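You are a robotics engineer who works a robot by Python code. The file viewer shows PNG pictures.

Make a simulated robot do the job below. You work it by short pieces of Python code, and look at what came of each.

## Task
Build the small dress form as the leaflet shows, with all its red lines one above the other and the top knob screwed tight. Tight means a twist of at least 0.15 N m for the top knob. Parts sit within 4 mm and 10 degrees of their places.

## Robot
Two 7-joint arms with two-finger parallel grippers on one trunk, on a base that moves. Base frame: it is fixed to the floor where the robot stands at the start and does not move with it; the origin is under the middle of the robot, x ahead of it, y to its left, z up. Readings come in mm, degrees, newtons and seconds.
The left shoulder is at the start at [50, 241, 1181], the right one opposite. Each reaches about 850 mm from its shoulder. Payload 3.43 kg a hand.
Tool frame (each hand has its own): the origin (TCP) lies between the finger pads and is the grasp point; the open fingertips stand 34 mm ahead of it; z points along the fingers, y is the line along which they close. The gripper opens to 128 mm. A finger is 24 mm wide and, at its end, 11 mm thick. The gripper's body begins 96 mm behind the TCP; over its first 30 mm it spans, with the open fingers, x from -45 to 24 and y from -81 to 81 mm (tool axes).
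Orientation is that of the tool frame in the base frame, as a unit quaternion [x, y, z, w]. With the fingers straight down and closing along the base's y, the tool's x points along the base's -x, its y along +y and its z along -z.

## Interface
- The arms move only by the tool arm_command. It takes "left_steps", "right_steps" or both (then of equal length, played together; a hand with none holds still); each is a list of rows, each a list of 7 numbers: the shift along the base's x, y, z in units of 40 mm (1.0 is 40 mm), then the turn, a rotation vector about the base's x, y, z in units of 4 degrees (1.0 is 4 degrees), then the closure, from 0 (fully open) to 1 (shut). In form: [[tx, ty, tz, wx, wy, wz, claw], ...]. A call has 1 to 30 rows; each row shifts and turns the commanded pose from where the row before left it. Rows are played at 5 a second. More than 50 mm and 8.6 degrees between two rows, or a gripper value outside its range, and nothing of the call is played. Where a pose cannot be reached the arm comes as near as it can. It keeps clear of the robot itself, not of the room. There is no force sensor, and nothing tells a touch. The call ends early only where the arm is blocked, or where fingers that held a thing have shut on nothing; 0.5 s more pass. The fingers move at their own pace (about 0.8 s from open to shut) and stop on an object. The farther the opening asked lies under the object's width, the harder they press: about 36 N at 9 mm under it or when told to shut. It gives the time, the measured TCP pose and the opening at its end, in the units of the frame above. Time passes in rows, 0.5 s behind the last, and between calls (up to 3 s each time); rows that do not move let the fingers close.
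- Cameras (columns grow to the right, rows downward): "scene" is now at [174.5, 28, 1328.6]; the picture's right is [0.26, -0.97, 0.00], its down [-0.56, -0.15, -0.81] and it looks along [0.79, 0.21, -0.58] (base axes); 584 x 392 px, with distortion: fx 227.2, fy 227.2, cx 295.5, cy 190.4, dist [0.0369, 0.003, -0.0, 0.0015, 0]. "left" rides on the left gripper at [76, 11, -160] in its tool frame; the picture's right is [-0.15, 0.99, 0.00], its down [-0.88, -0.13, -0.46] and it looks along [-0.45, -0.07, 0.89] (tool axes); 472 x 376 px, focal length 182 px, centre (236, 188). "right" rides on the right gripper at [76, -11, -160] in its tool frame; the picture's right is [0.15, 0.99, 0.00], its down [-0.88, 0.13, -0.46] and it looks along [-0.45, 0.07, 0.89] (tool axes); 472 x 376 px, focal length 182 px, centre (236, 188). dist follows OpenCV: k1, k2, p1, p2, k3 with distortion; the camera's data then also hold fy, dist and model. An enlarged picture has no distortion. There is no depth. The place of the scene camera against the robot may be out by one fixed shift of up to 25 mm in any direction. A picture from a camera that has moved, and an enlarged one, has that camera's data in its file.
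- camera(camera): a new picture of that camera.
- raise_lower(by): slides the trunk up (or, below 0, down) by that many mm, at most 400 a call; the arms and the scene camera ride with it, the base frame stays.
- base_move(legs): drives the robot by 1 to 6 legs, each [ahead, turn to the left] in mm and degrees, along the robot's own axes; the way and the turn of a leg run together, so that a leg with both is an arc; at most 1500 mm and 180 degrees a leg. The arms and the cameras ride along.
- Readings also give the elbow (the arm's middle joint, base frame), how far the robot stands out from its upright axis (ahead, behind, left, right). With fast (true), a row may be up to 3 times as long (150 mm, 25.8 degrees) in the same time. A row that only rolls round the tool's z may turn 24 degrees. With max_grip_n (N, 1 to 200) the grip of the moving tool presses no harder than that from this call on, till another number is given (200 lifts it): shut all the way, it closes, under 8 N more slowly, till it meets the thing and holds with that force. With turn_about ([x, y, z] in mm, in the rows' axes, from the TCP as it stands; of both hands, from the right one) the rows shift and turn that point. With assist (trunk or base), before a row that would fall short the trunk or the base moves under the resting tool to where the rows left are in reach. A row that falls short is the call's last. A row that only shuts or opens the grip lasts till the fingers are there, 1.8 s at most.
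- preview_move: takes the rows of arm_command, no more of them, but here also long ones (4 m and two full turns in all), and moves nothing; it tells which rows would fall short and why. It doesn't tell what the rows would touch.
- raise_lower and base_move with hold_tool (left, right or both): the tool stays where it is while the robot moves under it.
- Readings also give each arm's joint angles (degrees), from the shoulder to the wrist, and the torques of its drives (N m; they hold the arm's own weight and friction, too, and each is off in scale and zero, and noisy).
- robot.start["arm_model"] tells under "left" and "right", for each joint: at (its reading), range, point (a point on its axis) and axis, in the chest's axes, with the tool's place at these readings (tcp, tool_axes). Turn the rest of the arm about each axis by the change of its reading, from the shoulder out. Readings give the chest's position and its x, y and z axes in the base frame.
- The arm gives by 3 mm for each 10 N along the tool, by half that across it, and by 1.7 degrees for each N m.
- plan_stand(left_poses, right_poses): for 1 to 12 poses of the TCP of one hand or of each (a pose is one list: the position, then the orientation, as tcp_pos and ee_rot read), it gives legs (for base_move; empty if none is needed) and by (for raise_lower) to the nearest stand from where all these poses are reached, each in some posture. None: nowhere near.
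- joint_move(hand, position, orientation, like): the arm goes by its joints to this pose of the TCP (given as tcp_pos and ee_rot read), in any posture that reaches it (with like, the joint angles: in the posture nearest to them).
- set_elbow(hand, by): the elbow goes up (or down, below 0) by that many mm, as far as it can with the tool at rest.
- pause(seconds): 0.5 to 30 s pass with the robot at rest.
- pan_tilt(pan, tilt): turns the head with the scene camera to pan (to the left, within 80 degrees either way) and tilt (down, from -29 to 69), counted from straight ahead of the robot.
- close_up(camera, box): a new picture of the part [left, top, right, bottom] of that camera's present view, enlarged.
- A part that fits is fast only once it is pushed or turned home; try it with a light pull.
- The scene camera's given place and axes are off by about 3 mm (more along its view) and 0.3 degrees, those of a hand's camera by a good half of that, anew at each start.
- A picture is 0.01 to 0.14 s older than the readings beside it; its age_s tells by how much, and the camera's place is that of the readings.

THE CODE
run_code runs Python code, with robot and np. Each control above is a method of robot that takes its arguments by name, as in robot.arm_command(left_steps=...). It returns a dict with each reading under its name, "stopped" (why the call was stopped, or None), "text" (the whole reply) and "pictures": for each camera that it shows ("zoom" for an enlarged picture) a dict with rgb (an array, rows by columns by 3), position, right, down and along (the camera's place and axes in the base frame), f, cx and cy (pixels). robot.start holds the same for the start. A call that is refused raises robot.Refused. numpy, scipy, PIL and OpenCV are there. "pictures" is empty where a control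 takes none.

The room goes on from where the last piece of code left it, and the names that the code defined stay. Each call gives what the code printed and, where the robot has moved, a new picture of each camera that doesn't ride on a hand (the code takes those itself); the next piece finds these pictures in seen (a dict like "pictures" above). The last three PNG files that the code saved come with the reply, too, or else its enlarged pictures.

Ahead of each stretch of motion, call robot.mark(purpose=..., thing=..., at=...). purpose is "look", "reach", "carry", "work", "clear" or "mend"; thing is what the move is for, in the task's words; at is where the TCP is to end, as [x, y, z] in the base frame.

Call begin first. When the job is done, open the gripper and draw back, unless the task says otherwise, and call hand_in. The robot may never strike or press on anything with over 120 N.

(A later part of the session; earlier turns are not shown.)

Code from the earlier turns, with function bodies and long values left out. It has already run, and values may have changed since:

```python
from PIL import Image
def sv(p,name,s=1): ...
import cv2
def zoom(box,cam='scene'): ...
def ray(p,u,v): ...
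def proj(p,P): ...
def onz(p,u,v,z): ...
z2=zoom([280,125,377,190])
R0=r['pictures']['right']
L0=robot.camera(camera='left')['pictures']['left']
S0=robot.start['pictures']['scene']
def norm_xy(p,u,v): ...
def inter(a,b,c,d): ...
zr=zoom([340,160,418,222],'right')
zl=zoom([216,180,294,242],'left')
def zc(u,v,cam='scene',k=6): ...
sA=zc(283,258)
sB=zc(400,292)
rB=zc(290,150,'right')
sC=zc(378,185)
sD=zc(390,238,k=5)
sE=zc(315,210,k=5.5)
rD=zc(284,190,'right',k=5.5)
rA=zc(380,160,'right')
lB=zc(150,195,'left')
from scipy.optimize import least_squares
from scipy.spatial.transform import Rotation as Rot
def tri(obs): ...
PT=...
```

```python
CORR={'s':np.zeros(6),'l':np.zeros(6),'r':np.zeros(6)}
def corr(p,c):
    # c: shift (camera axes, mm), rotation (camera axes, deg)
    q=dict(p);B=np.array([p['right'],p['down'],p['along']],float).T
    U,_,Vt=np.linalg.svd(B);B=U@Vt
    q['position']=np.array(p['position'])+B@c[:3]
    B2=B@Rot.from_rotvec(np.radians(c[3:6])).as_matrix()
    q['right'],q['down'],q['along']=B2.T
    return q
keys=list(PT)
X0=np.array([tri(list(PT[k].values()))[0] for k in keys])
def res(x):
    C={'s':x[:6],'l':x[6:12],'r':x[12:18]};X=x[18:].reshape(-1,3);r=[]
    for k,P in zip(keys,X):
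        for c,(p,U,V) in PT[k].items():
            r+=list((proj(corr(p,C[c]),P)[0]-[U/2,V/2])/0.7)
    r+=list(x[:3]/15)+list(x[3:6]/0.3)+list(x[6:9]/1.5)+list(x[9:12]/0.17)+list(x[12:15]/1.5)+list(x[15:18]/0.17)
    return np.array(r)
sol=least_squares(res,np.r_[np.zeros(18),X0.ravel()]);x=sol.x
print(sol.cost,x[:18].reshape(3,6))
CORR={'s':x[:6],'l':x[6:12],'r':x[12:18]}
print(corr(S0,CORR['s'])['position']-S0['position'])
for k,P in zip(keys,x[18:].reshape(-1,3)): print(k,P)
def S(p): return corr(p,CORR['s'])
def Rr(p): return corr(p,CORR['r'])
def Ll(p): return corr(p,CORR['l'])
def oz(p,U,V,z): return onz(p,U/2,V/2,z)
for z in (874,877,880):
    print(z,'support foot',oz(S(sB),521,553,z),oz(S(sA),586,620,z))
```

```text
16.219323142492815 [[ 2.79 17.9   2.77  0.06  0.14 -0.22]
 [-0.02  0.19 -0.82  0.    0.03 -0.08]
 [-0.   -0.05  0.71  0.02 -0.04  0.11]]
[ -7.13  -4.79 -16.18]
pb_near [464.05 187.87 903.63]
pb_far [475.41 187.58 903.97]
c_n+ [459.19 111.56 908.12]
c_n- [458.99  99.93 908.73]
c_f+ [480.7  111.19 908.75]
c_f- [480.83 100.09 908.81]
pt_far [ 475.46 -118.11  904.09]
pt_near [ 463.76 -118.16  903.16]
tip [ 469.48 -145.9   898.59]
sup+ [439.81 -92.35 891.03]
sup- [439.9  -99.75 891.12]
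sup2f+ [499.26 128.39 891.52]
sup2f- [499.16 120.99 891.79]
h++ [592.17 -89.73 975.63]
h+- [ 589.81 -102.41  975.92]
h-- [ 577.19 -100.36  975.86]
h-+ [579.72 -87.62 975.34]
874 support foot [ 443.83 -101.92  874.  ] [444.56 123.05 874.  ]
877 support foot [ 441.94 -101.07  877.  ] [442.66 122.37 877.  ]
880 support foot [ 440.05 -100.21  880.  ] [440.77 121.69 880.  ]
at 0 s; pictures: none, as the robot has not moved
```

```python
def fitcirc(P):
    P=np.array(P)[:,:2];A=np.c_[2*P,np.ones(len(P))];s=np.linalg.lstsq(A,(P**2).sum(1),rcond=None)[0]
    r=np.sqrt(s[2]+s[0]**2+s[1]**2);return s[:2],r,np.std(np.linalg.norm(P-s[:2],axis=1))
top=[(319,350),(335,315),(370,284),(420,266),(480,258),(530,259),(700,293),(750,319),(800,361),(830,402),(837,440),(820,480),(770,515),(700,533),(620,536),(540,526),(460,503),(390,467),(340,422)]
for z in (884,886,888,890):
    print('disc top',z,fitcirc([oz(S(sC),U,V,z) for U,V in top]))
sock=[(541,238),(660,253),(667,311),(541,294)];hole=[(578,260),(626,266),(627,287),(578,281)]
for z in (920,923,926,929,932):
    Q=np.array([oz(S(sC),U,V,z) for U,V in sock]);Hh=np.array([oz(S(sC),U,V,z) for U,V in hole])
    print(z,Q.mean(0),np.linalg.norm(Q-np.roll(Q,1,0),axis=1),np.linalg.norm(Hh-np.roll(Hh,1,0),axis=1))
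print(Q)
for z in (886,888,890,892): print(z,oz(S(sC),521,386,z),oz(S(sC),641,403,z))
# chest
neck=[(705,113),(757,133),(726,160),(675,139)]
for z in (998,1001,1004,1007):
    Q=np.array([oz(S(sE),U,V,z) for U,V in neck]);print(z,Q.mean(0),np.linalg.norm(Q-np.roll(Q,1,0),axis=1),oz(S(sE),789,165,z))
print('shoulder',tri([(S(sE),537,391),(Rr(zr),288,513)]),tri([(S(sE),654,244),(Rr(zr),163,692)]))
print('chest bottom seam',oz(S(sE),561,671,880),oz(S(sE),750,673,880))
for z in (890,892,894): print('cap',z,oz(S(sE),295,325,z),fitcirc([oz(S(sE),U,V,z) for U,V in [(220,328),(240,294),(296,280),(350,293),(371,325),(350,358),(296,374),(243,362)]]),oz(S(sE),282,325,z)-oz(S(sE),308,325,z))
print('cap bottom',oz(S(sE),296,403,880),oz(S(sE),296,374,892))
print('knob ball',tri([(Ll(zl),490,398),(Rr(zr),536,375)]))
print('knob foot',fitcirc([oz(Ll(zl),U,V,880) for U,V in [(441,330),(452,307),(478,297),(505,307),(517,330)]]),fitcirc([oz(Rr(zr),U,V,880) for U,V in [(415,335),(422,312),(440,296),(463,290),(480,294),(422,348)]]))
print('hips top',[oz(S(sD),U,V,975.7) for U,V in [(636,339),(845,237),(484,145)]])
print('hips band',tri([(S(sD),547,640),(Rr(rD),582,105)]),tri([(S(sD),824,495),(Rr(rD),328,206)]))
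for U,V in [(268,315),(232,428),(328,206),(582,105)]: print(oz(Rr(rD),U,V,907))
print('table corners',[onz(S(S0),u,v,877) for u,v in [(215,278),(487,345),(416,143),(340,137),(430,178)]])
print('leaflet bottom',oz(S(z2),736,208,879),oz(S(z2),617,700,879))
```

```text
disc top 884 (array([854.55, -76.78]), np.float64(70.66783556360294), np.float64(0.9517317342252551))
disc top 886 (array([851.35, -76.31]), np.float64(70.3379327842059), np.float64(0.9472887094481707))
disc top 888 (array([848.14, -75.85]), np.float64(70.00803000482189), np.float64(0.9428456846710715))
disc top 890 (array([844.93, -75.38]), np.float64(69.6781272254308), np.float64(0.9384026598939742))
920 [857.15 -77.53 920.  ] [30.8  31.93 31.11 32.71] [11.52 12.75 11.41 12.87]
923 [851.88 -76.76 923.  ] [30.56 31.69 30.88 32.46] [11.43 12.66 11.33 12.77]
926 [846.6  -75.99 926.  ] [30.32 31.45 30.64 32.21] [11.35 12.56 11.24 12.67]
929 [841.33 -75.22 929.  ] [30.09 31.2  30.4  31.96] [11.26 12.46 11.15 12.57]
932 [836.06 -74.45 932.  ] [29.85 30.96 30.16 31.71] [11.17 12.36 11.06 12.47]
[[850.87 -58.95 932.  ]
 [851.25 -89.91 932.  ]
 [821.09 -90.33 932.  ]
 [821.02 -58.62 932.  ]]
886 [847.97 -62.51 886.  ] [848.04 -94.75 886.  ]
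888 [844.77 -62.11 888.  ] [844.85 -94.2  888.  ]
890 [841.58 -61.71 890.  ] [841.66 -93.65 890.  ]
892 [838.39 -61.31 892.  ] [838.46 -93.09 892.  ]
998 [630.02  66.35 998.  ] [12.96 13.31 13.28 13.13] [623.16  49.22 998.  ]
1001 [ 625.6    65.93 1001.  ] [12.83 13.18 13.15 13.  ] [ 618.81   48.97 1001.  ]
1004 [ 621.19   65.52 1004.  ] [12.71 13.05 13.03 12.88] [ 614.46   48.72 1004.  ]
1007 [ 616.77   65.11 1007.  ] [12.59 12.93 12.9  12.75] [ 610.11   48.47 1007.  ]
shoulder (array([558.46,  90.76, 976.82]), array([0.26, 0.26])) (array([597.11,  73.78, 989.77]), array([0.56, 0.56]))
chest bottom seam [574.58  84.29 880.  ] [585.54  41.6  880.  ]
cap 890 [669.7  176.85 890.  ] (array([669.5 , 176.78]), np.float64(20.275523768460623), np.float64(0.18435045135641132)) [-1.84  6.74  0.  ]
cap 892 [667.32 176.13 892.  ] (array([667.12, 176.05]), np.float64(20.179525900662586), np.float64(0.18347761322619915)) [-1.84  6.71  0.  ]
cap 894 [664.94 175.4  894.  ] (array([664.75, 175.32]), np.float64(20.08352803288704), np.float64(0.18260477509601772)) [-1.83  6.67  0.  ]
cap bottom [650.15 170.96 880.  ] [647.86 170.13 892.  ]
knob ball (array([548.34, 193.09, 907.75]), array([0.33, 0.33]))
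knob foot (array([548.55, 193.21]), np.float64(8.953849597759605), np.float64(0.1773244978334619)) (array([548.01, 192.23]), np.float64(8.638551437463969), np.float64(0.06982054083449084))
hips top [array([535.46, -86.38, 975.7 ]), array([ 578.78, -131.97,  975.7 ]), array([589.46, -58.32, 975.7 ])]
hips band (array([510.55, -82.73, 909.42]), array([0.2, 0.2])) (array([ 541.26, -138.62,  930.33]), array([5.51, 5.51]))
[ 577.03 -144.47  907.  ]
[ 610.46 -146.63  907.  ]
[ 545.65 -136.33  907.  ]
[511.14 -81.95 907.  ]
table corners [array([403.38, 261.93, 877.  ]), array([ 416.29, -240.06,  877.  ]), array([1272.07, -259.01,  877.  ]), array([1256.  ,   85.92,  877.  ]), array([ 958.97, -259.96,  877.  ])]
leaflet bottom [1189.19   74.29  879.  ] [831.2   72.06 879.  ]
at 0 s; pictures: none, as the robot has not moved
```

```python
def topview(pics,z,x0,x1,y0,y1,s):
    xs=np.arange(x1,x0,-s);ys=np.arange(y1,y0,-s)
    X,Y=np.meshgrid(xs,ys,indexing='ij');P=np.c_[X.ravel(),Y.ravel(),np.full(X.size,z)]
    outs=[]
    for p in pics:
        uv=proj(p,P)-0.5;dz=(P-p['position'])@p['along'];uv[dz<50]=-1
        im=cv2.remap(p['rgb'],uv[:,0].reshape(X.shape).astype(np.float32),uv[:,1].reshape(X.shape).astype(np.float32),cv2.INTER_LINEAR)
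        for x in range(int(np.ceil(x0/200))*200,x1,200):
            r=int((x1-x)/s);cv2.line(im,(0,r),(im.shape[1],r),(255,255,0),1);cv2.putText(im,str(x),(2,r-2),0,0.4,(255,0,0),1)
        for y in range(int(np.ceil(y0/200))*200,y1,200):
            c=int((y1-y)/s);cv2.line(im,(c,0),(c,im.shape[0]),(255,255,0),1);cv2.putText(im,str(y),(c+2,12),0,0.4,(255,0,0),1)
        outs.append(im)
    return outs
o=topview([S(S0),Rr(R0),Ll(L0)],0,-400,2200,-1800,600,3)
for im,n in zip(o,'abc'): Image.fromarray(im).save(n+'.png')
AM=robot.start['arm_model']
for h in AM:
    P=np.array(AM[h]['point']);print(np.linalg.norm(P[3]-P[1]),np.linalg.norm(P[5]-P[3]),np.linalg.norm(P[5]-AM[h]['tcp']))
print(robot.plan_stand(right_poses=[[853,-76,1262,0,1,0,0],[853,-76,1240,0,1,0,0]])['text'])
print(robot.plan_stand(left_poses=[[853,-76,1262,0,1,0,0],[853,-76,1240,0,1,0,0]])['text'])
```

```text
310.6617775008699 300.60527274151394 236.0002754235681
310.71680031823195 300.62255404410365 236.00008474574753
legs: [[0.0, 38.7], [960.5, 0.0], [0.0, -38.7]]
by: 0.0
legs: [[0.0, -45.0], [848.5, 0.0], [0.0, 45.0]]
by: 0.0
at 0 s; pictures: scene, a.png, b.png, c.png
```

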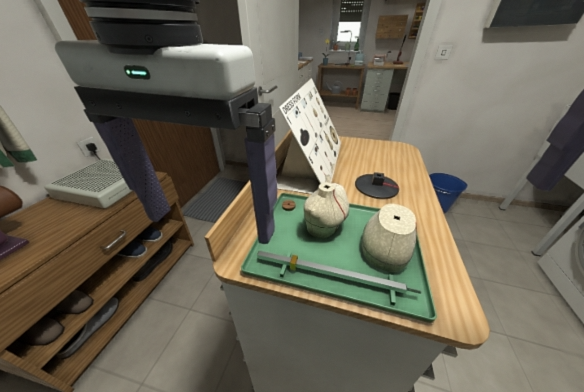

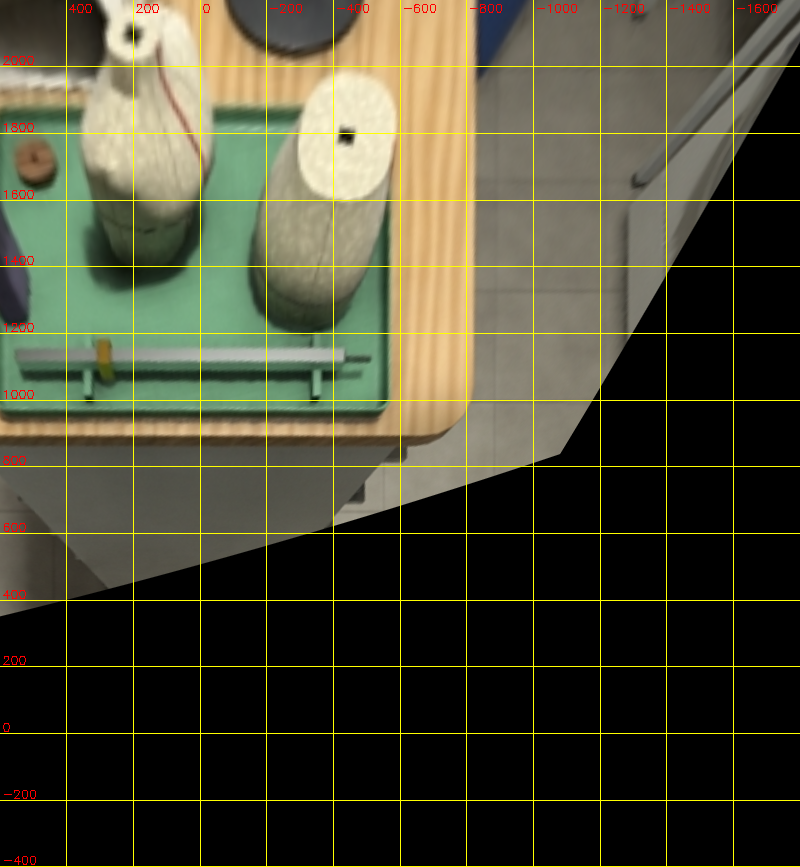

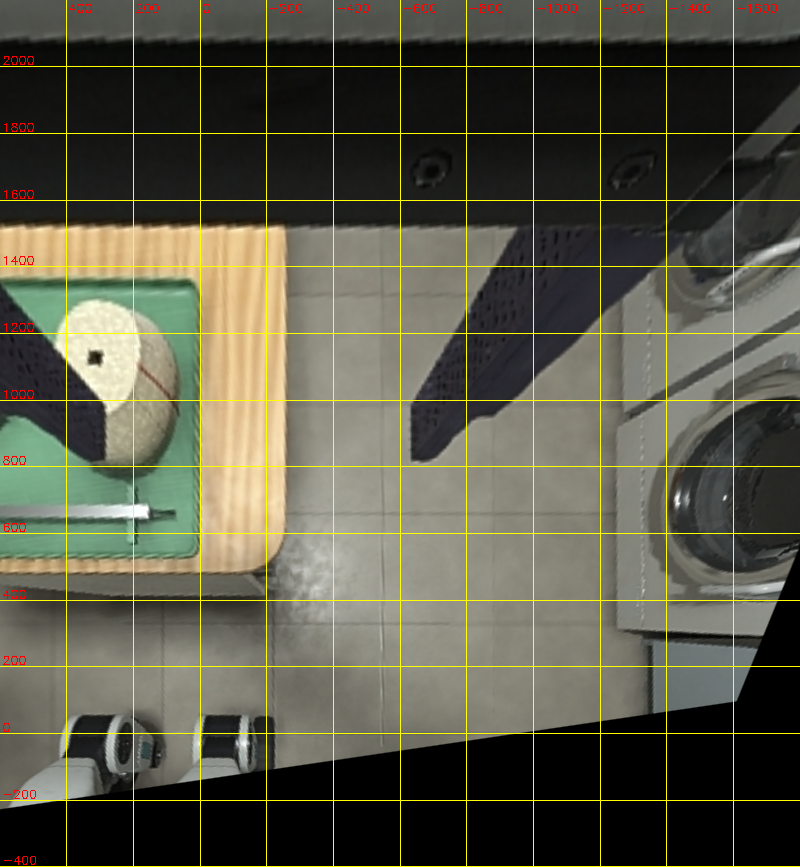

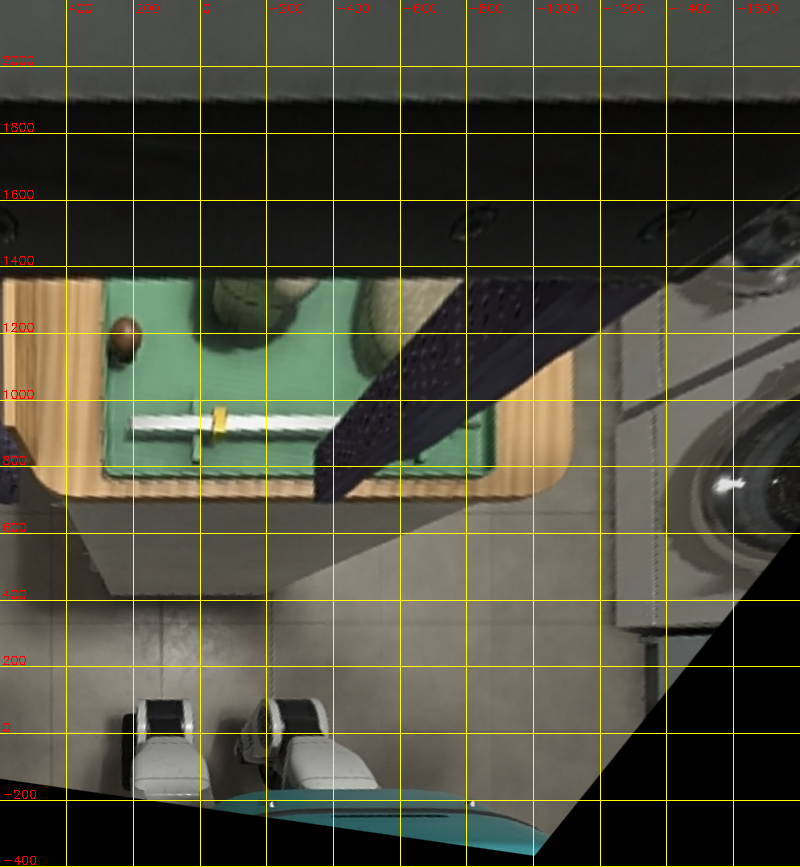

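```python
print('knee L',tri([(Ll(L0),466,132),(Rr(R0),700,110)]),'knee R',tri([(Ll(L0),296,162),(Rr(R0),524,80)]))
def FK(h,q,full=False):
    m=AM[h];P=np.array(m['point']);A=np.array(m['axis']);A=A/np.linalg.norm(A,axis=1)[:,None]
    dq=np.radians(np.array(q)-m['at']);R=np.eye(3);t=np.zeros(3);pts=[];axs=[]
    for i in range(7):
        pts.append(R@P[i]+t);axs.append(R@A[i])
        k=A[i];Kx=np.array([[0,-k[2],k[1]],[k[2],0,-k[0]],[-k[1],k[0],0]])
        Ri=np.eye(3)+np.sin(dq[i])*Kx+(1-np.cos(dq[i]))*Kx@Kx
        t=t+R@(P[i]-Ri@P[i]);R=R@Ri
    T=np.array(m['tool_axes']).T;U,_,Vt=np.linalg.svd(T);T=U@Vt
    if full: return R@np.array(m['tcp'])+t,R@T,np.array(pts),np.array(axs)
    return R@np.array(m['tcp'])+t,R@T
def Rz(a): return Rot.from_euler('z',a,degrees=True).as_matrix()
def IK1(h,p,R,q0,it=120,center=True):
    rg=np.array(AM[h]['range']);q=np.clip(np.array(q0,float),rg[:,0],rg[:,1])
    for n in range(it):
        pp,RR,pts,axs=FK(h,q,True)
        e=np.r_[(p-pp)/300,Rot.from_matrix(R@RR.T).as_rotvec()]
        J=np.r_[np.cross(axs,pp-pts).T/300,axs.T]
        Ji=J.T@np.linalg.inv(J@J.T+1e-3*np.eye(6))
        d=np.degrees(Ji@e)
        if center and n<it-25:
            g=np.exp(-(q-rg[:,0])/10)-np.exp(-(rg[:,1]-q)/10)
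            N=np.linalg.svd(J)[2][-1];d+=N*(N@g)*8
        s=np.abs(d).max()
        if s>12:d*=12/s
        q=np.clip(q+d,rg[:,0],rg[:,1])
    pp,RR=FK(h,q);err=np.linalg.norm(p-pp)+3*np.degrees(Rot.from_matrix(R@RR.T).magnitude())
    return q,err,np.minimum(q-rg[:,0],rg[:,1]-q).min()
rng=np.random.default_rng(0)
def IK(h,p,R,stand,n=8):
    x,y,th,z=stand;Rb=Rz(th);pl=Rb.T@(np.array(p,float)-[x,y,z]);Rl=Rb.T@R
    rg=np.array(AM[h]['range']);out=[]
    for i in range(n):
        q0=AM[h]['at'] if i==0 else rg[:,0]+(rg[:,1]-rg[:,0])*(0.15+0.7*rng.random(7))
        q,e,m=IK1(h,pl,Rl,q0,80)
        if e<1: out.append((round(m),i,q.round().astype(int).tolist(),(Rb@FK(h,q,True)[2][3]+[x,y,z]).round().astype(int).tolist()))
    first=[o for o in out if o[1]==0]
    return first+[o for o in sorted(out,reverse=True)[:1] if o[1]!=0]
def ori(head,tilt,flip=False):
    # head: heading of the fingers; tilt: below the horizontal; flip: camera on top
    c,s=np.cos(np.radians(tilt)),np.sin(np.radians(tilt))
    R=np.array([[-s,0,-c],[0,1,0],[c,0,-s]]).T
    if flip: R=R@Rz(180)
    return Rz(head)@R
for st in [(230,0,0,1230),(230,160,0,1230),(200,60,25,1230),(180,0,45,1230),(650,-440,90,1230),(800,-440,90,1230)]:
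    for h in ('left','right'): print(st,h,IK(h,[853,-76,1262],ori(st[2],90),st))
```

```text
knee L (array([156.88, 181.29, 454.91]), array([1.68, 1.68])) knee R (array([ 155.08, -181.86,  428.04]), array([1.81, 1.81]))
(230, 0, 0, 1230) left []
(230, 0, 0, 1230) right []
(230, 160, 0, 1230) left []
(230, 160, 0, 1230) right []
(200, 60, 25, 1230) left []
(200, 60, 25, 1230) right [(10, 5, [126, -6, 108, 47, 55, 105, 140], [572, -18, 1408])]
(180, 0, 45, 1230) left []
(180, 0, 45, 1230) right [(14, 7, [130, 2, 98, 63, 50, 101, 114], [574, 12, 1429])]
(650, -440, 90, 1230) left []
(650, -440, 90, 1230) right [(13, 0, [145, 43, -110, 102, -48, 102, -123], [1088, -248, 1424]), (13, 6, [145, 43, -108, 102, 132, -102, 57], [1089, -246, 1421])]
(800, -440, 90, 1230) left [(18, 0, [134, 1, -95, 75, 134, -97, 75], [571, -167, 1446]), (19, 7, [136, 1, -97, 75, -44, 96, -106], [572, -172, 1451])]
(800, -440, 90, 1230) right [(19, 0, [138, 20, -100, 92, -45, 96, -110], [1127, -189, 1451])]
at 0 s; pictures: none, as the robot has not moved
```

```python
import time
KEY=[('pole pick',[470,37,916],ori(90,45)),
('pole ins 90',[853,-94,1050],ori(90,45,1)),
('pole ins 0',[835,-76,1050],ori(0,45,1)),
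('hips pick f',[585,-95,922],ori(-10,30,1)),
('hips pick',[585,-95,922],ori(-10,30,0)),
('hips top f',[853,-76,1290],ori(0,30,1)),
('hips top',[853,-76,1290],ori(0,30,0)),
('hips low f',[853,-76,1023],ori(0,30,1)),
('chest pick f',[621,65,950],ori(-23,30,1)),
('chest pick',[621,65,950],ori(-23,30,0)),
('chest top f',[853,-76,1320],ori(0,30,1)),
('cap pick',[664,168,915],ori(70,70)),
('knob pick',[548,193,925],ori(70,90)),
('knob top',[853,-76,1290],ori(70,90)),
('knob low',[853,-76,1255],ori(70,90)),
]
t=time.time()
for st in [(680,-490,70,1230),(690,-495,62,1230)]:
    print(st)
    for n,p,R in KEY: print('  ',n,IK('left',p,R,st,4))
print(time.time()-t)
```

```text
(680, -490, 70, 1230)
   pole pick [(10, 0, [77, 82, -113, 134, 13, -66, 99], [206, -199, 1208]), (10, 2, [18, 80, -49, 134, 13, -69, 89], [198, -226, 1167])]
   pole ins 90 [(15, 0, [115, -8, -110, 107, 74, -92, -46], [624, -119, 1351]), (16, 3, [112, -7, -108, 107, -108, 94, 133], [622, -113, 1341])]
   pole ins 0 [(6, 0, [131, 25, -141, 118, 138, -5, 155], [435, -106, 1405]), (26, 2, [43, 22, -36, 118, -118, 87, -7], [441, -128, 1027])]
   hips pick f [(12, 0, [65, 86, -102, 114, 152, -39, 74], [194, -221, 1208]), (30, 3, [4, 83, -37, 114, -37, 42, -99], [189, -238, 1183])]
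   hips pick [(11, 0, [69, 86, -106, 114, 153, -39, -107], [194, -220, 1209]), (28, 2, [-14, 35, 15, 114, 97, -87, -72], [283, -337, 983])]
   hips top f [(13, 0, [140, 39, -117, 111, 146, -27, 159], [355, -141, 1417]), (33, 3, [92, 37, -57, 111, -83, 62, 8], [394, -60, 1249])]
   hips top [(33, 0, [101, 41, -69, 111, 104, -53, 6], [375, -70, 1284])]
   hips low f [(13, 0, [112, 34, -134, 118, 137, 8, 139], [404, -69, 1315]), (21, 3, [20, 7, -19, 118, 53, -83, 151], [483, -234, 946])]
   chest pick f [(23, 0, [62, 55, -75, 67, 141, -77, 82], [301, -115, 1144])]
   chest pick [(24, 0, [61, 55, -73, 67, 140, -77, -98], [301, -116, 1141]), (29, 1, [46, 49, -44, 66, -59, 86, 90], [315, -131, 1091])]
   chest top f [(12, 0, [141, 39, -114, 107, 147, -32, 160], [356, -145, 1422]), (37, 3, [106, 40, -70, 107, -72, 55, 5], [378, -74, 1307])]
   cap pick [(45, 0, [87, 39, -102, 81, 75, -61, 48], [389, -61, 1212])]
   knob pick [(36, 0, [88, 38, -101, 53, 96, -79, 15], [395, -60, 1216])]
   knob top [(11, 0, [134, -2, -105, 54, 135, -104, 56], [577, -160, 1442]), (11, 1, [134, -2, -105, 54, 135, -104, 56], [577, -160, 1442])]
   knob low [(16, 0, [131, 1, -103, 62, 131, -99, 60], [566, -142, 1429])]
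(690, -495, 62, 1230)
   pole pick [(6, 0, [76, 97, -116, 138, 9, -62, 101], [218, -209, 1226]), (6, 2, [102, -14, 139, 138, -13, -71, -126], [696, -102, 1279])]
   pole ins 90 [(23, 0, [119, 0, -114, 115, 77, -91, -39], [648, -104, 1371])]
   pole ins 0 [(18, 1, [44, 42, -38, 126, -110, 76, 1], [407, -89, 1069])]
   hips pick f [(11, 0, [88, 100, -128, 116, 153, -42, 69], [210, -227, 1219]), (28, 2, [61, 98, -104, 116, -19, 40, -118], [216, -213, 1237])]
   hips pick [(12, 0, [90, 100, -129, 116, 152, -42, -110], [210, -229, 1218]), (26, 3, [-27, 32, 31, 116, 99, -89, -75], [301, -345, 992])]
   hips top f [(9, 0, [152, 50, -128, 118, 143, -28, 163], [354, -133, 1412]), (26, 2, [136, 55, -108, 118, -56, 36, -2], [352, -100, 1365])]
   hips top [(26, 0, [103, 54, -69, 118, 105, -54, 9], [377, -57, 1281])]
   hips low f [(8, 0, [19, 32, -23, 126, 63, -66, 164], [409, -169, 985]), (18, 2, [14, 14, -9, 126, -124, 83, -27], [480, -225, 941])]
   chest pick f [(17, 0, [57, 69, -75, 73, 147, -74, 78], [302, -108, 1165]), (40, 1, [80, 69, -107, 73, -20, 70, -110], [309, -94, 1202])]
   chest pick [(16, 0, [59, 70, -78, 73, 148, -73, -103], [302, -107, 1168]), (36, 1, [39, 65, -47, 73, -46, 79, 84], [304, -120, 1128])]
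   chest top f [(8, 0, [153, 49, -125, 114, 145, -33, 164], [355, -136, 1417]), (30, 3, [79, 34, -30, 114, -91, 84, 13], [475, -30, 1197])]
   cap pick [(44, 0, [88, 54, -103, 90, 73, -61, 51], [384, -50, 1217])]
   knob pick [(37, 0, [89, 54, -103, 65, 95, -78, 18], [383, -50, 1223])]
   knob top [(13, 0, [137, 11, -108, 68, 135, -102, 62], [567, -130, 1451])]
   knob low [(17, 0, [133, 14, -105, 74, 131, -98, 66], [560, -112, 1435])]
4.683209180831909
at 0 s; pictures: none, as the robot has not moved
```

```python
robot.mark(purpose='look',thing='the way to the long side of the table',at=[334,166,1159])
r=robot.pan_tilt(pan=-75,tilt=22);print(r['text'])
S1=r['pictures']['scene'];sv(S1,'a.png',2)
Image.fromarray(topview([S(S1)],0,-1000,1800,-2000,400,3)[0]).save('b.png')
```

```text
time_s: 2.0
left_tcp_pos: [334.0, 166.0, 1159.4]
left_ee_rot: [-0.001, 1.0, 0.0, 0.001]
left_opening: 128.0
left_joint angles: [124.4, 44.2, -86.7, 114.6, 124.5, -103.3, 75.4]
left_joint torques: [9.52, -0.48, 4.61, -3.38, 0.1, 0.04, -0.04]
left_elbow: [245.0, 440.7, 1314.6]
right_tcp_pos: [444.8, -246.6, 1205.4]
right_ee_rot: [0.0, 1.0, 0.001, 0.001]
right_opening: 127.9
right_joint angles: [121.2, 42.9, -86.7, 86.3, -67.1, 115.2, -130.7]
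right_joint torques: [10.04, -4.65, 2.7, -0.64, 0.13, 0.02, 0.04]
right_elbow: [254.7, -439.8, 1305.6]
trunk travel left (down, up): [-352.0, 49.0]
robot x, y, heading: [-1.7, -0.5, -0.4]
stands out: [492.0, 280.0, 503.0, 502.0]
chest position: [-1.3, 0.2, 1181.8]
chest axes: [[1.0, 0.0, 0.0], [0.0, 1.0, 0.0], [0.0, 0.0, 1.0]]
head pan, tilt: [-75.0, 22.1]
Traceback (most recent call last):
  File "code13", line 4, in <module>
    S1=r['pictures']['scene'];sv(S1,'a.png',2)
       ~~~~~~~~~~~~~^^^^^^^^^
KeyError: 'scene'
at 2 s; pictures: scene
```

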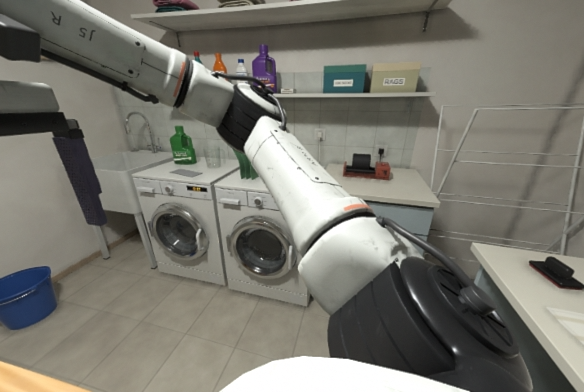

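```python
S1=seen['scene'];print({k:v for k,v in S1.items() if k!='rgb'})
for z in (750,900): print(z,[onz(S(S1),u,v,z) for u,v in [(472,243),(583,370),(583,260)]])
print('bucket',onz(S(S1),30,330,0),onz(S(S1),55,312,0),onz(S(S1),50,275,270),'washer',onz(S(S1),305,307,0),onz(S(S1),160,272,0))
```

```text
{'position': array([ 100.1, -112. , 1354.8]), 'right': array([-0.97, -0.26,  0.  ]), 'down': array([-0.1 ,  0.36, -0.93]), 'along': array([ 0.24, -0.89, -0.38]), 'f': 227.2, 'cx': 295.5, 'cy': 190.4, 'fy': 227.2, 'dist': array([ 0.04,  0.  , -0.  ,  0.  ,  0.  ]), 'model': 'radial', 'age_s': 0.088}
750 [array([ -424.08, -1129.97,   750.  ]), array([-442.9 , -633.02,  750.  ]), array([ -767.58, -1122.7 ,   750.  ])]
900 [array([-291.13, -869.07,  900.  ]), array([-305.15, -499.08,  900.  ]), array([-546.88, -863.66,  900.  ])]
bucket [1913.5  -694.13    0.  ] [1921.06 -814.9     0.  ] [1904.27 -859.58  270.  ] washer [  329.28 -1251.63     0.  ] [ 1556.67 -1277.2      0.  ]
at 2 s; pictures: none, as the robot has not moved
```

```python
robot.mark(purpose='reach',thing='parts of the dress form',at=[640,-128,1208])
r=robot.pan_tilt(pan=12,tilt=38)
r=robot.raise_lower(by=49);print(r['stopped'],r['chest position'],r['stands out'])
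r=robot.base_move(legs=[[157,-89.6],[297,0],[838,160]]);print(r['text'])
```

```text
None [0.7, -0.1, 1229.3] [493.0, 280.0, 503.0, 502.0]
time_s: 17.8
left_tcp_pos: [655.2, -152.9, 1208.4]
left_ee_rot: [-0.549, 0.836, 0.001, 0.0]
left_opening: 128.0
left_joint angles: [124.5, 44.1, -86.7, 114.6, 124.6, -103.3, 75.4]
left_joint torques: [9.86, -0.47, 4.73, -3.14, 0.07, 0.15, 0.03]
left_elbow: [367.4, -122.0, 1363.7]
right_tcp_pos: [1078.8, -216.0, 1253.5]
right_ee_rot: [-0.549, 0.836, 0.001, 0.0]
right_opening: 127.9
right_joint angles: [121.1, 42.9, -86.5, 86.3, -67.1, 115.2, -130.7]
right_joint torques: [10.45, -4.03, 2.42, -0.44, 0.15, -0.09, 0.0]
right_elbow: [1181.6, -466.1, 1355.0]
trunk travel left (down, up): [-401.0, 0.0]
robot x, y, heading: [674.7, -527.1, 66.5]
stands out: [492.0, 280.0, 502.0, 502.0]
chest position: [675.9, -525.4, 1229.8]
chest axes: [[0.3993, 0.9168, 0.0002], [-0.9168, 0.3993, 0.0001], [0.0, -0.0002, 1.0]]
head pan, tilt: [11.9, 38.1]
cut short: leg 3
at 18 s; pictures: scene
```

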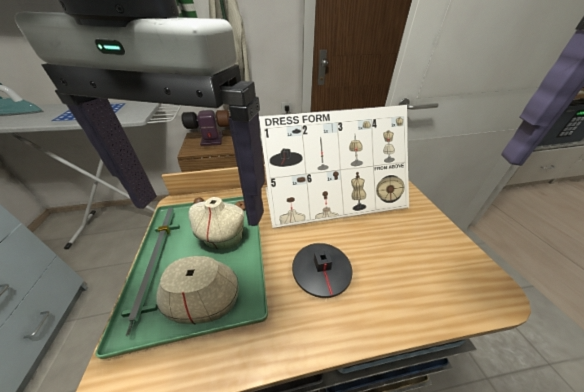

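```python
print(r['stopped'],[k for k in r if k not in robot.start]);ST=r
S2=seen['scene'];print({k:v for k,v in S2.items() if k!='rgb'})
L2=robot.camera(camera='left')['pictures']['left'];R2=robot.camera(camera='right')['pictures']['right']
sv(L2,'a.png',2);sv(R2,'b.png',2);sv(zoom([250,100,430,230]),'c.png',2)
```

```text
None ['cut short']
{'position': array([ 725. , -357.2, 1371.9]), 'right': array([ 0.98, -0.2 ,  0.  ]), 'down': array([-0.12, -0.6 , -0.79]), 'along': array([ 0.16,  0.77, -0.62]), 'f': 227.2, 'cx': 295.5, 'cy': 190.4, 'fy': 227.2, 'dist': array([ 0.04,  0.  , -0.  ,  0.  ,  0.  ]), 'model': 'radial', 'age_s': 0.098}
at 18 s; pictures: a.png, b.png, c.png
```

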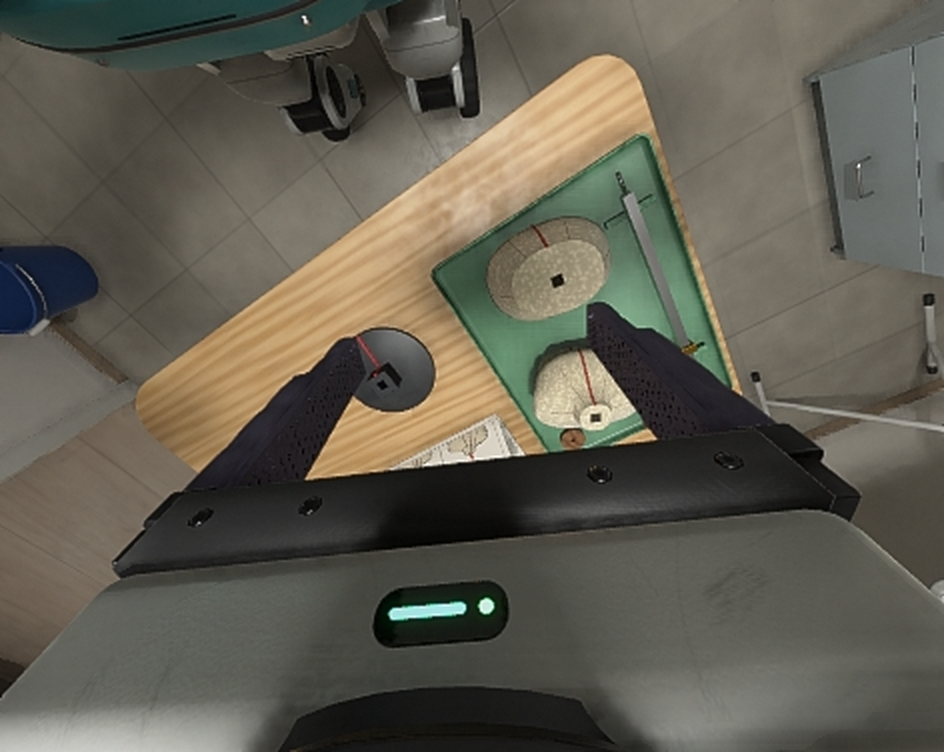

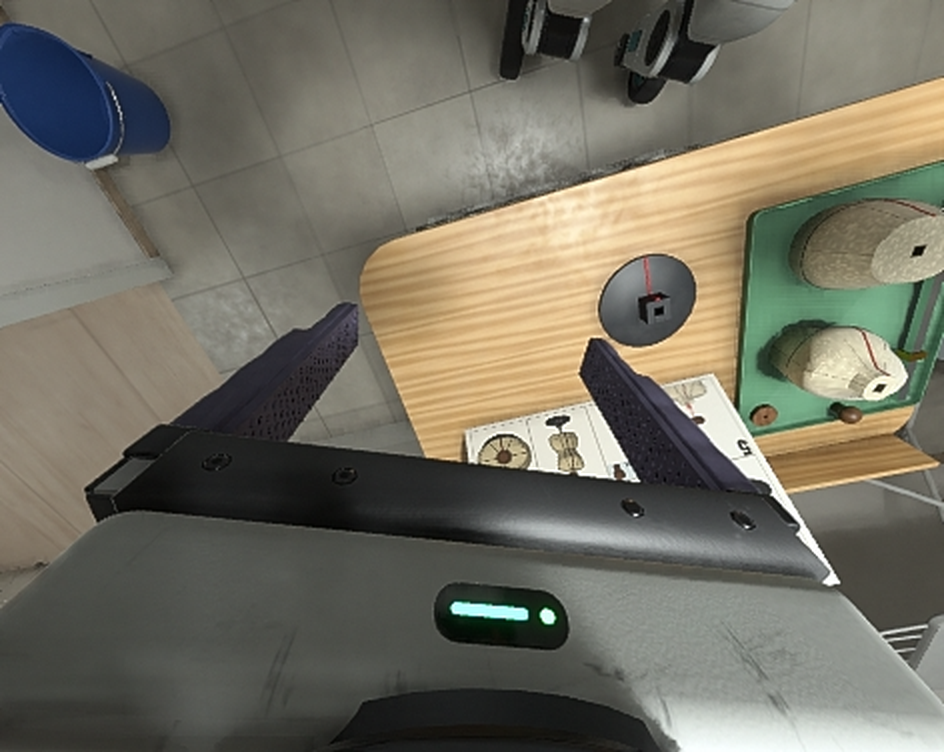

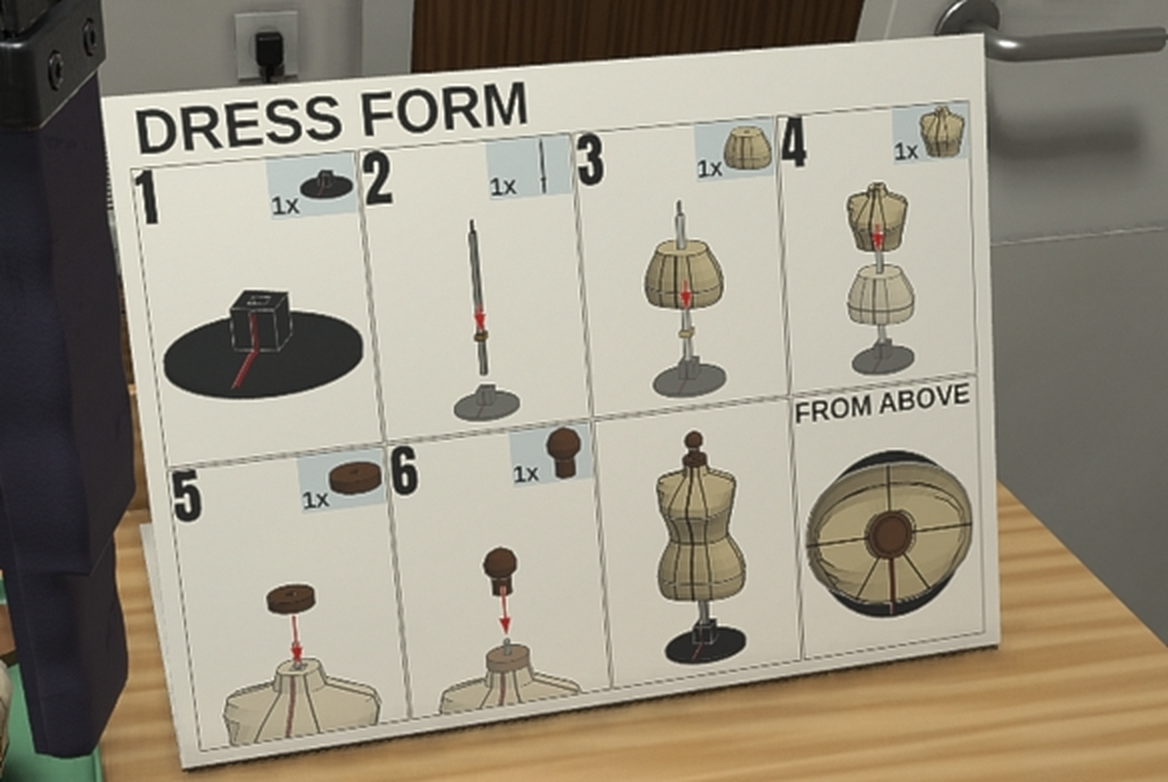

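```python
st=(676,-525.4,66.5,1230)
KEY[0]=('pole pick f',[470,40,918],ori(90,60,1));KEY[1]=('pole ins',[833,-76,1050],ori(0,30,0))
for n,p,R in KEY: print('  ',n,IK('left',p,R,st,3))
def pose(r,h): return np.array(r[h+'_tcp_pos'],float),Rot.from_quat(r[h+'_ee_rot']).as_matrix()
def prev(h,wps,r=None):
    p,R=pose(r or ST,h);rows=[]
    for p2,R2_ in wps:
        p2=np.array(p2,float)
        rows.append([*((p2-p)/40),*(np.degrees(Rot.from_matrix(R2_@R.T).as_rotvec())/4),0.]);p,R=p2,R2_
    return robot.preview_move(**{h+'_steps':[[float(v) for v in w] for w in rows]})['text']
print(prev('left',[([548,193,1050],ori(66,90)),([548,193,925],ori(66,90)),([548,193,1050],ori(66,90)),([700,-50,1285],ori(66,90)),([853,-76,1285],ori(66,90)),([853,-76,1255],ori(66,90))]))
```

```text
pole pick f [(20, 0, [88, 83, -110, 124, 46, -63, -101], [218, -209, 1221]), (20, 1, [94, 82, -117, 124, 46, -62, -100], [219, -207, 1225])]
   pole ins [(26, 0, [83, 54, -94, 118, 87, -24, -6], [332, -109, 1204]), (26, 2, [33, 35, -31, 118, 71, -64, -17], [384, -171, 1022])]
   pole ins 0 [(7, 0, [128, 33, -140, 115, 131, -11, 157], [420, -118, 1381]), (8, 2, [37, 15, -22, 115, 57, -97, 164], [486, -176, 999])]
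   hips pick f [(8, 0, [65, 87, -102, 109, 156, -42, 72], [205, -231, 1211]), (35, 2, [32, 86, -67, 109, -28, 43, -105], [203, -236, 1202])]
   hips pick [(8, 0, [71, 87, -107, 109, 156, -41, -109], [205, -230, 1212]), (35, 1, [75, 86, -112, 109, -23, 41, 71], [206, -229, 1213])]
   hips top f [(14, 0, [138, 43, -116, 107, 143, -31, 158], [358, -151, 1399]), (37, 1, [83, 36, -46, 107, -87, 70, 4], [420, -78, 1213])]
   hips top [(37, 0, [100, 45, -69, 107, 106, -55, 1], [378, -92, 1278])]
   hips low f [(16, 0, [109, 41, -131, 114, 130, 1, 143], [391, -91, 1296]), (20, 1, [106, 43, -127, 114, 62, -2, -152], [384, -91, 1283])]
   chest pick f [(24, 0, [62, 54, -72, 57, 140, -81, 79], [325, -126, 1142]), (28, 1, [50, 50, -48, 57, 124, -87, 85], [334, -137, 1105])]
   chest pick [(24, 0, [61, 54, -72, 57, 140, -81, -100], [325, -126, 1141]), (34, 2, [63, 54, -75, 57, -38, 81, 79], [325, -125, 1145])]
   chest top f [(13, 0, [139, 43, -114, 103, 144, -36, 159], [360, -154, 1406]), (22, 2, [147, 39, -125, 103, -21, 32, -32], [365, -176, 1434])]
   cap pick [(45, 0, [86, 41, -102, 74, 77, -60, 42], [402, -82, 1210])]
   knob pick [(35, 0, [87, 36, -100, 41, 98, -80, 8], [426, -77, 1211])]
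   knob top [(10, 0, [133, 0, -109, 50, 135, -105, 52], [585, -179, 1436]), (10, 1, [132, 0, -108, 50, 133, -105, 52], [585, -177, 1434])]
   knob low [(15, 0, [130, 3, -107, 58, 130, -100, 56], [573, -161, 1424])]
every row is in reach
at 18 s; pictures: scene
```

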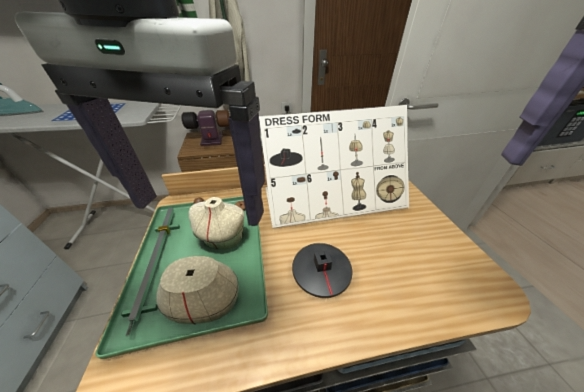

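```python
def zat(P,cam='scene',k=6):
    p=robot.camera(camera=cam)['pictures'][cam]
    u,v=proj(corr(p,CORR[cam[0]]),P)[0]
    z=zc(u,v,cam,k);z['cam']=cam[0];return z
def C(p): return corr(p,CORR[p['cam']])
def crop(p,P,half=50,s=4,draw=None):
    u,v=proj(C(p),P)[0];u0=int(round(u-half));v0=int(round(v-half))
    M=np.array([[1/s,0,u0+0.5/s-0.5],[0,1/s,v0+0.5/s-0.5]])
    im=cv2.warpAffine(p['rgb'],M,(int(2*half*s),int(2*half*s)),flags=cv2.INTER_CUBIC|cv2.WARP_INVERSE_MAP)
    q=dict(p);q['rgb']=im;q['f']=p['f']*s;q['cx']=(p['cx']-u0)*s;q['cy']=(p['cy']-v0)*s;q['sc']=s
    return q
def gam(im,g=0.6): return (255*(im/255.)**g).astype(np.uint8)
def sheet(ims,name,cols=3):
    h=max(i.shape[0] for i in ims);w=max(i.shape[1] for i in ims);n=-(-len(ims)//cols)
    o=np.zeros((n*h,cols*w,3),np.uint8)
    for k,i in enumerate(ims): o[k//cols*h:k//cols*h+i.shape[0],k%cols*w:k%cols*w+i.shape[1]]=i
    Image.fromarray(o).save(name)
F={'sock':[853,-76,915],'hip':[585,-95,976],'neck':[621,65,1004],'col':[470,105,900],'ptop':[470,-125,900],'cap':[667,176,890],'knob':[548,193,900],'pbot':[470,180,900]}
Z={}
for c in ('scene','left','right'):
    for n,P in F.items(): Z[c[0],n]=zat(P,c)
sheet([gam(crop(Z[c,n],F[n],66,3)['rgb']) for n in ('sock','hip','neck') for c in 'slr'],'a.png')
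sheet([gam(crop(Z[c,n],F[n],66,3)['rgb']) for n in ('col','ptop','cap') for c in 'slr'],'b.png')
```

```text
at 18 s; pictures: a.png, b.png
```

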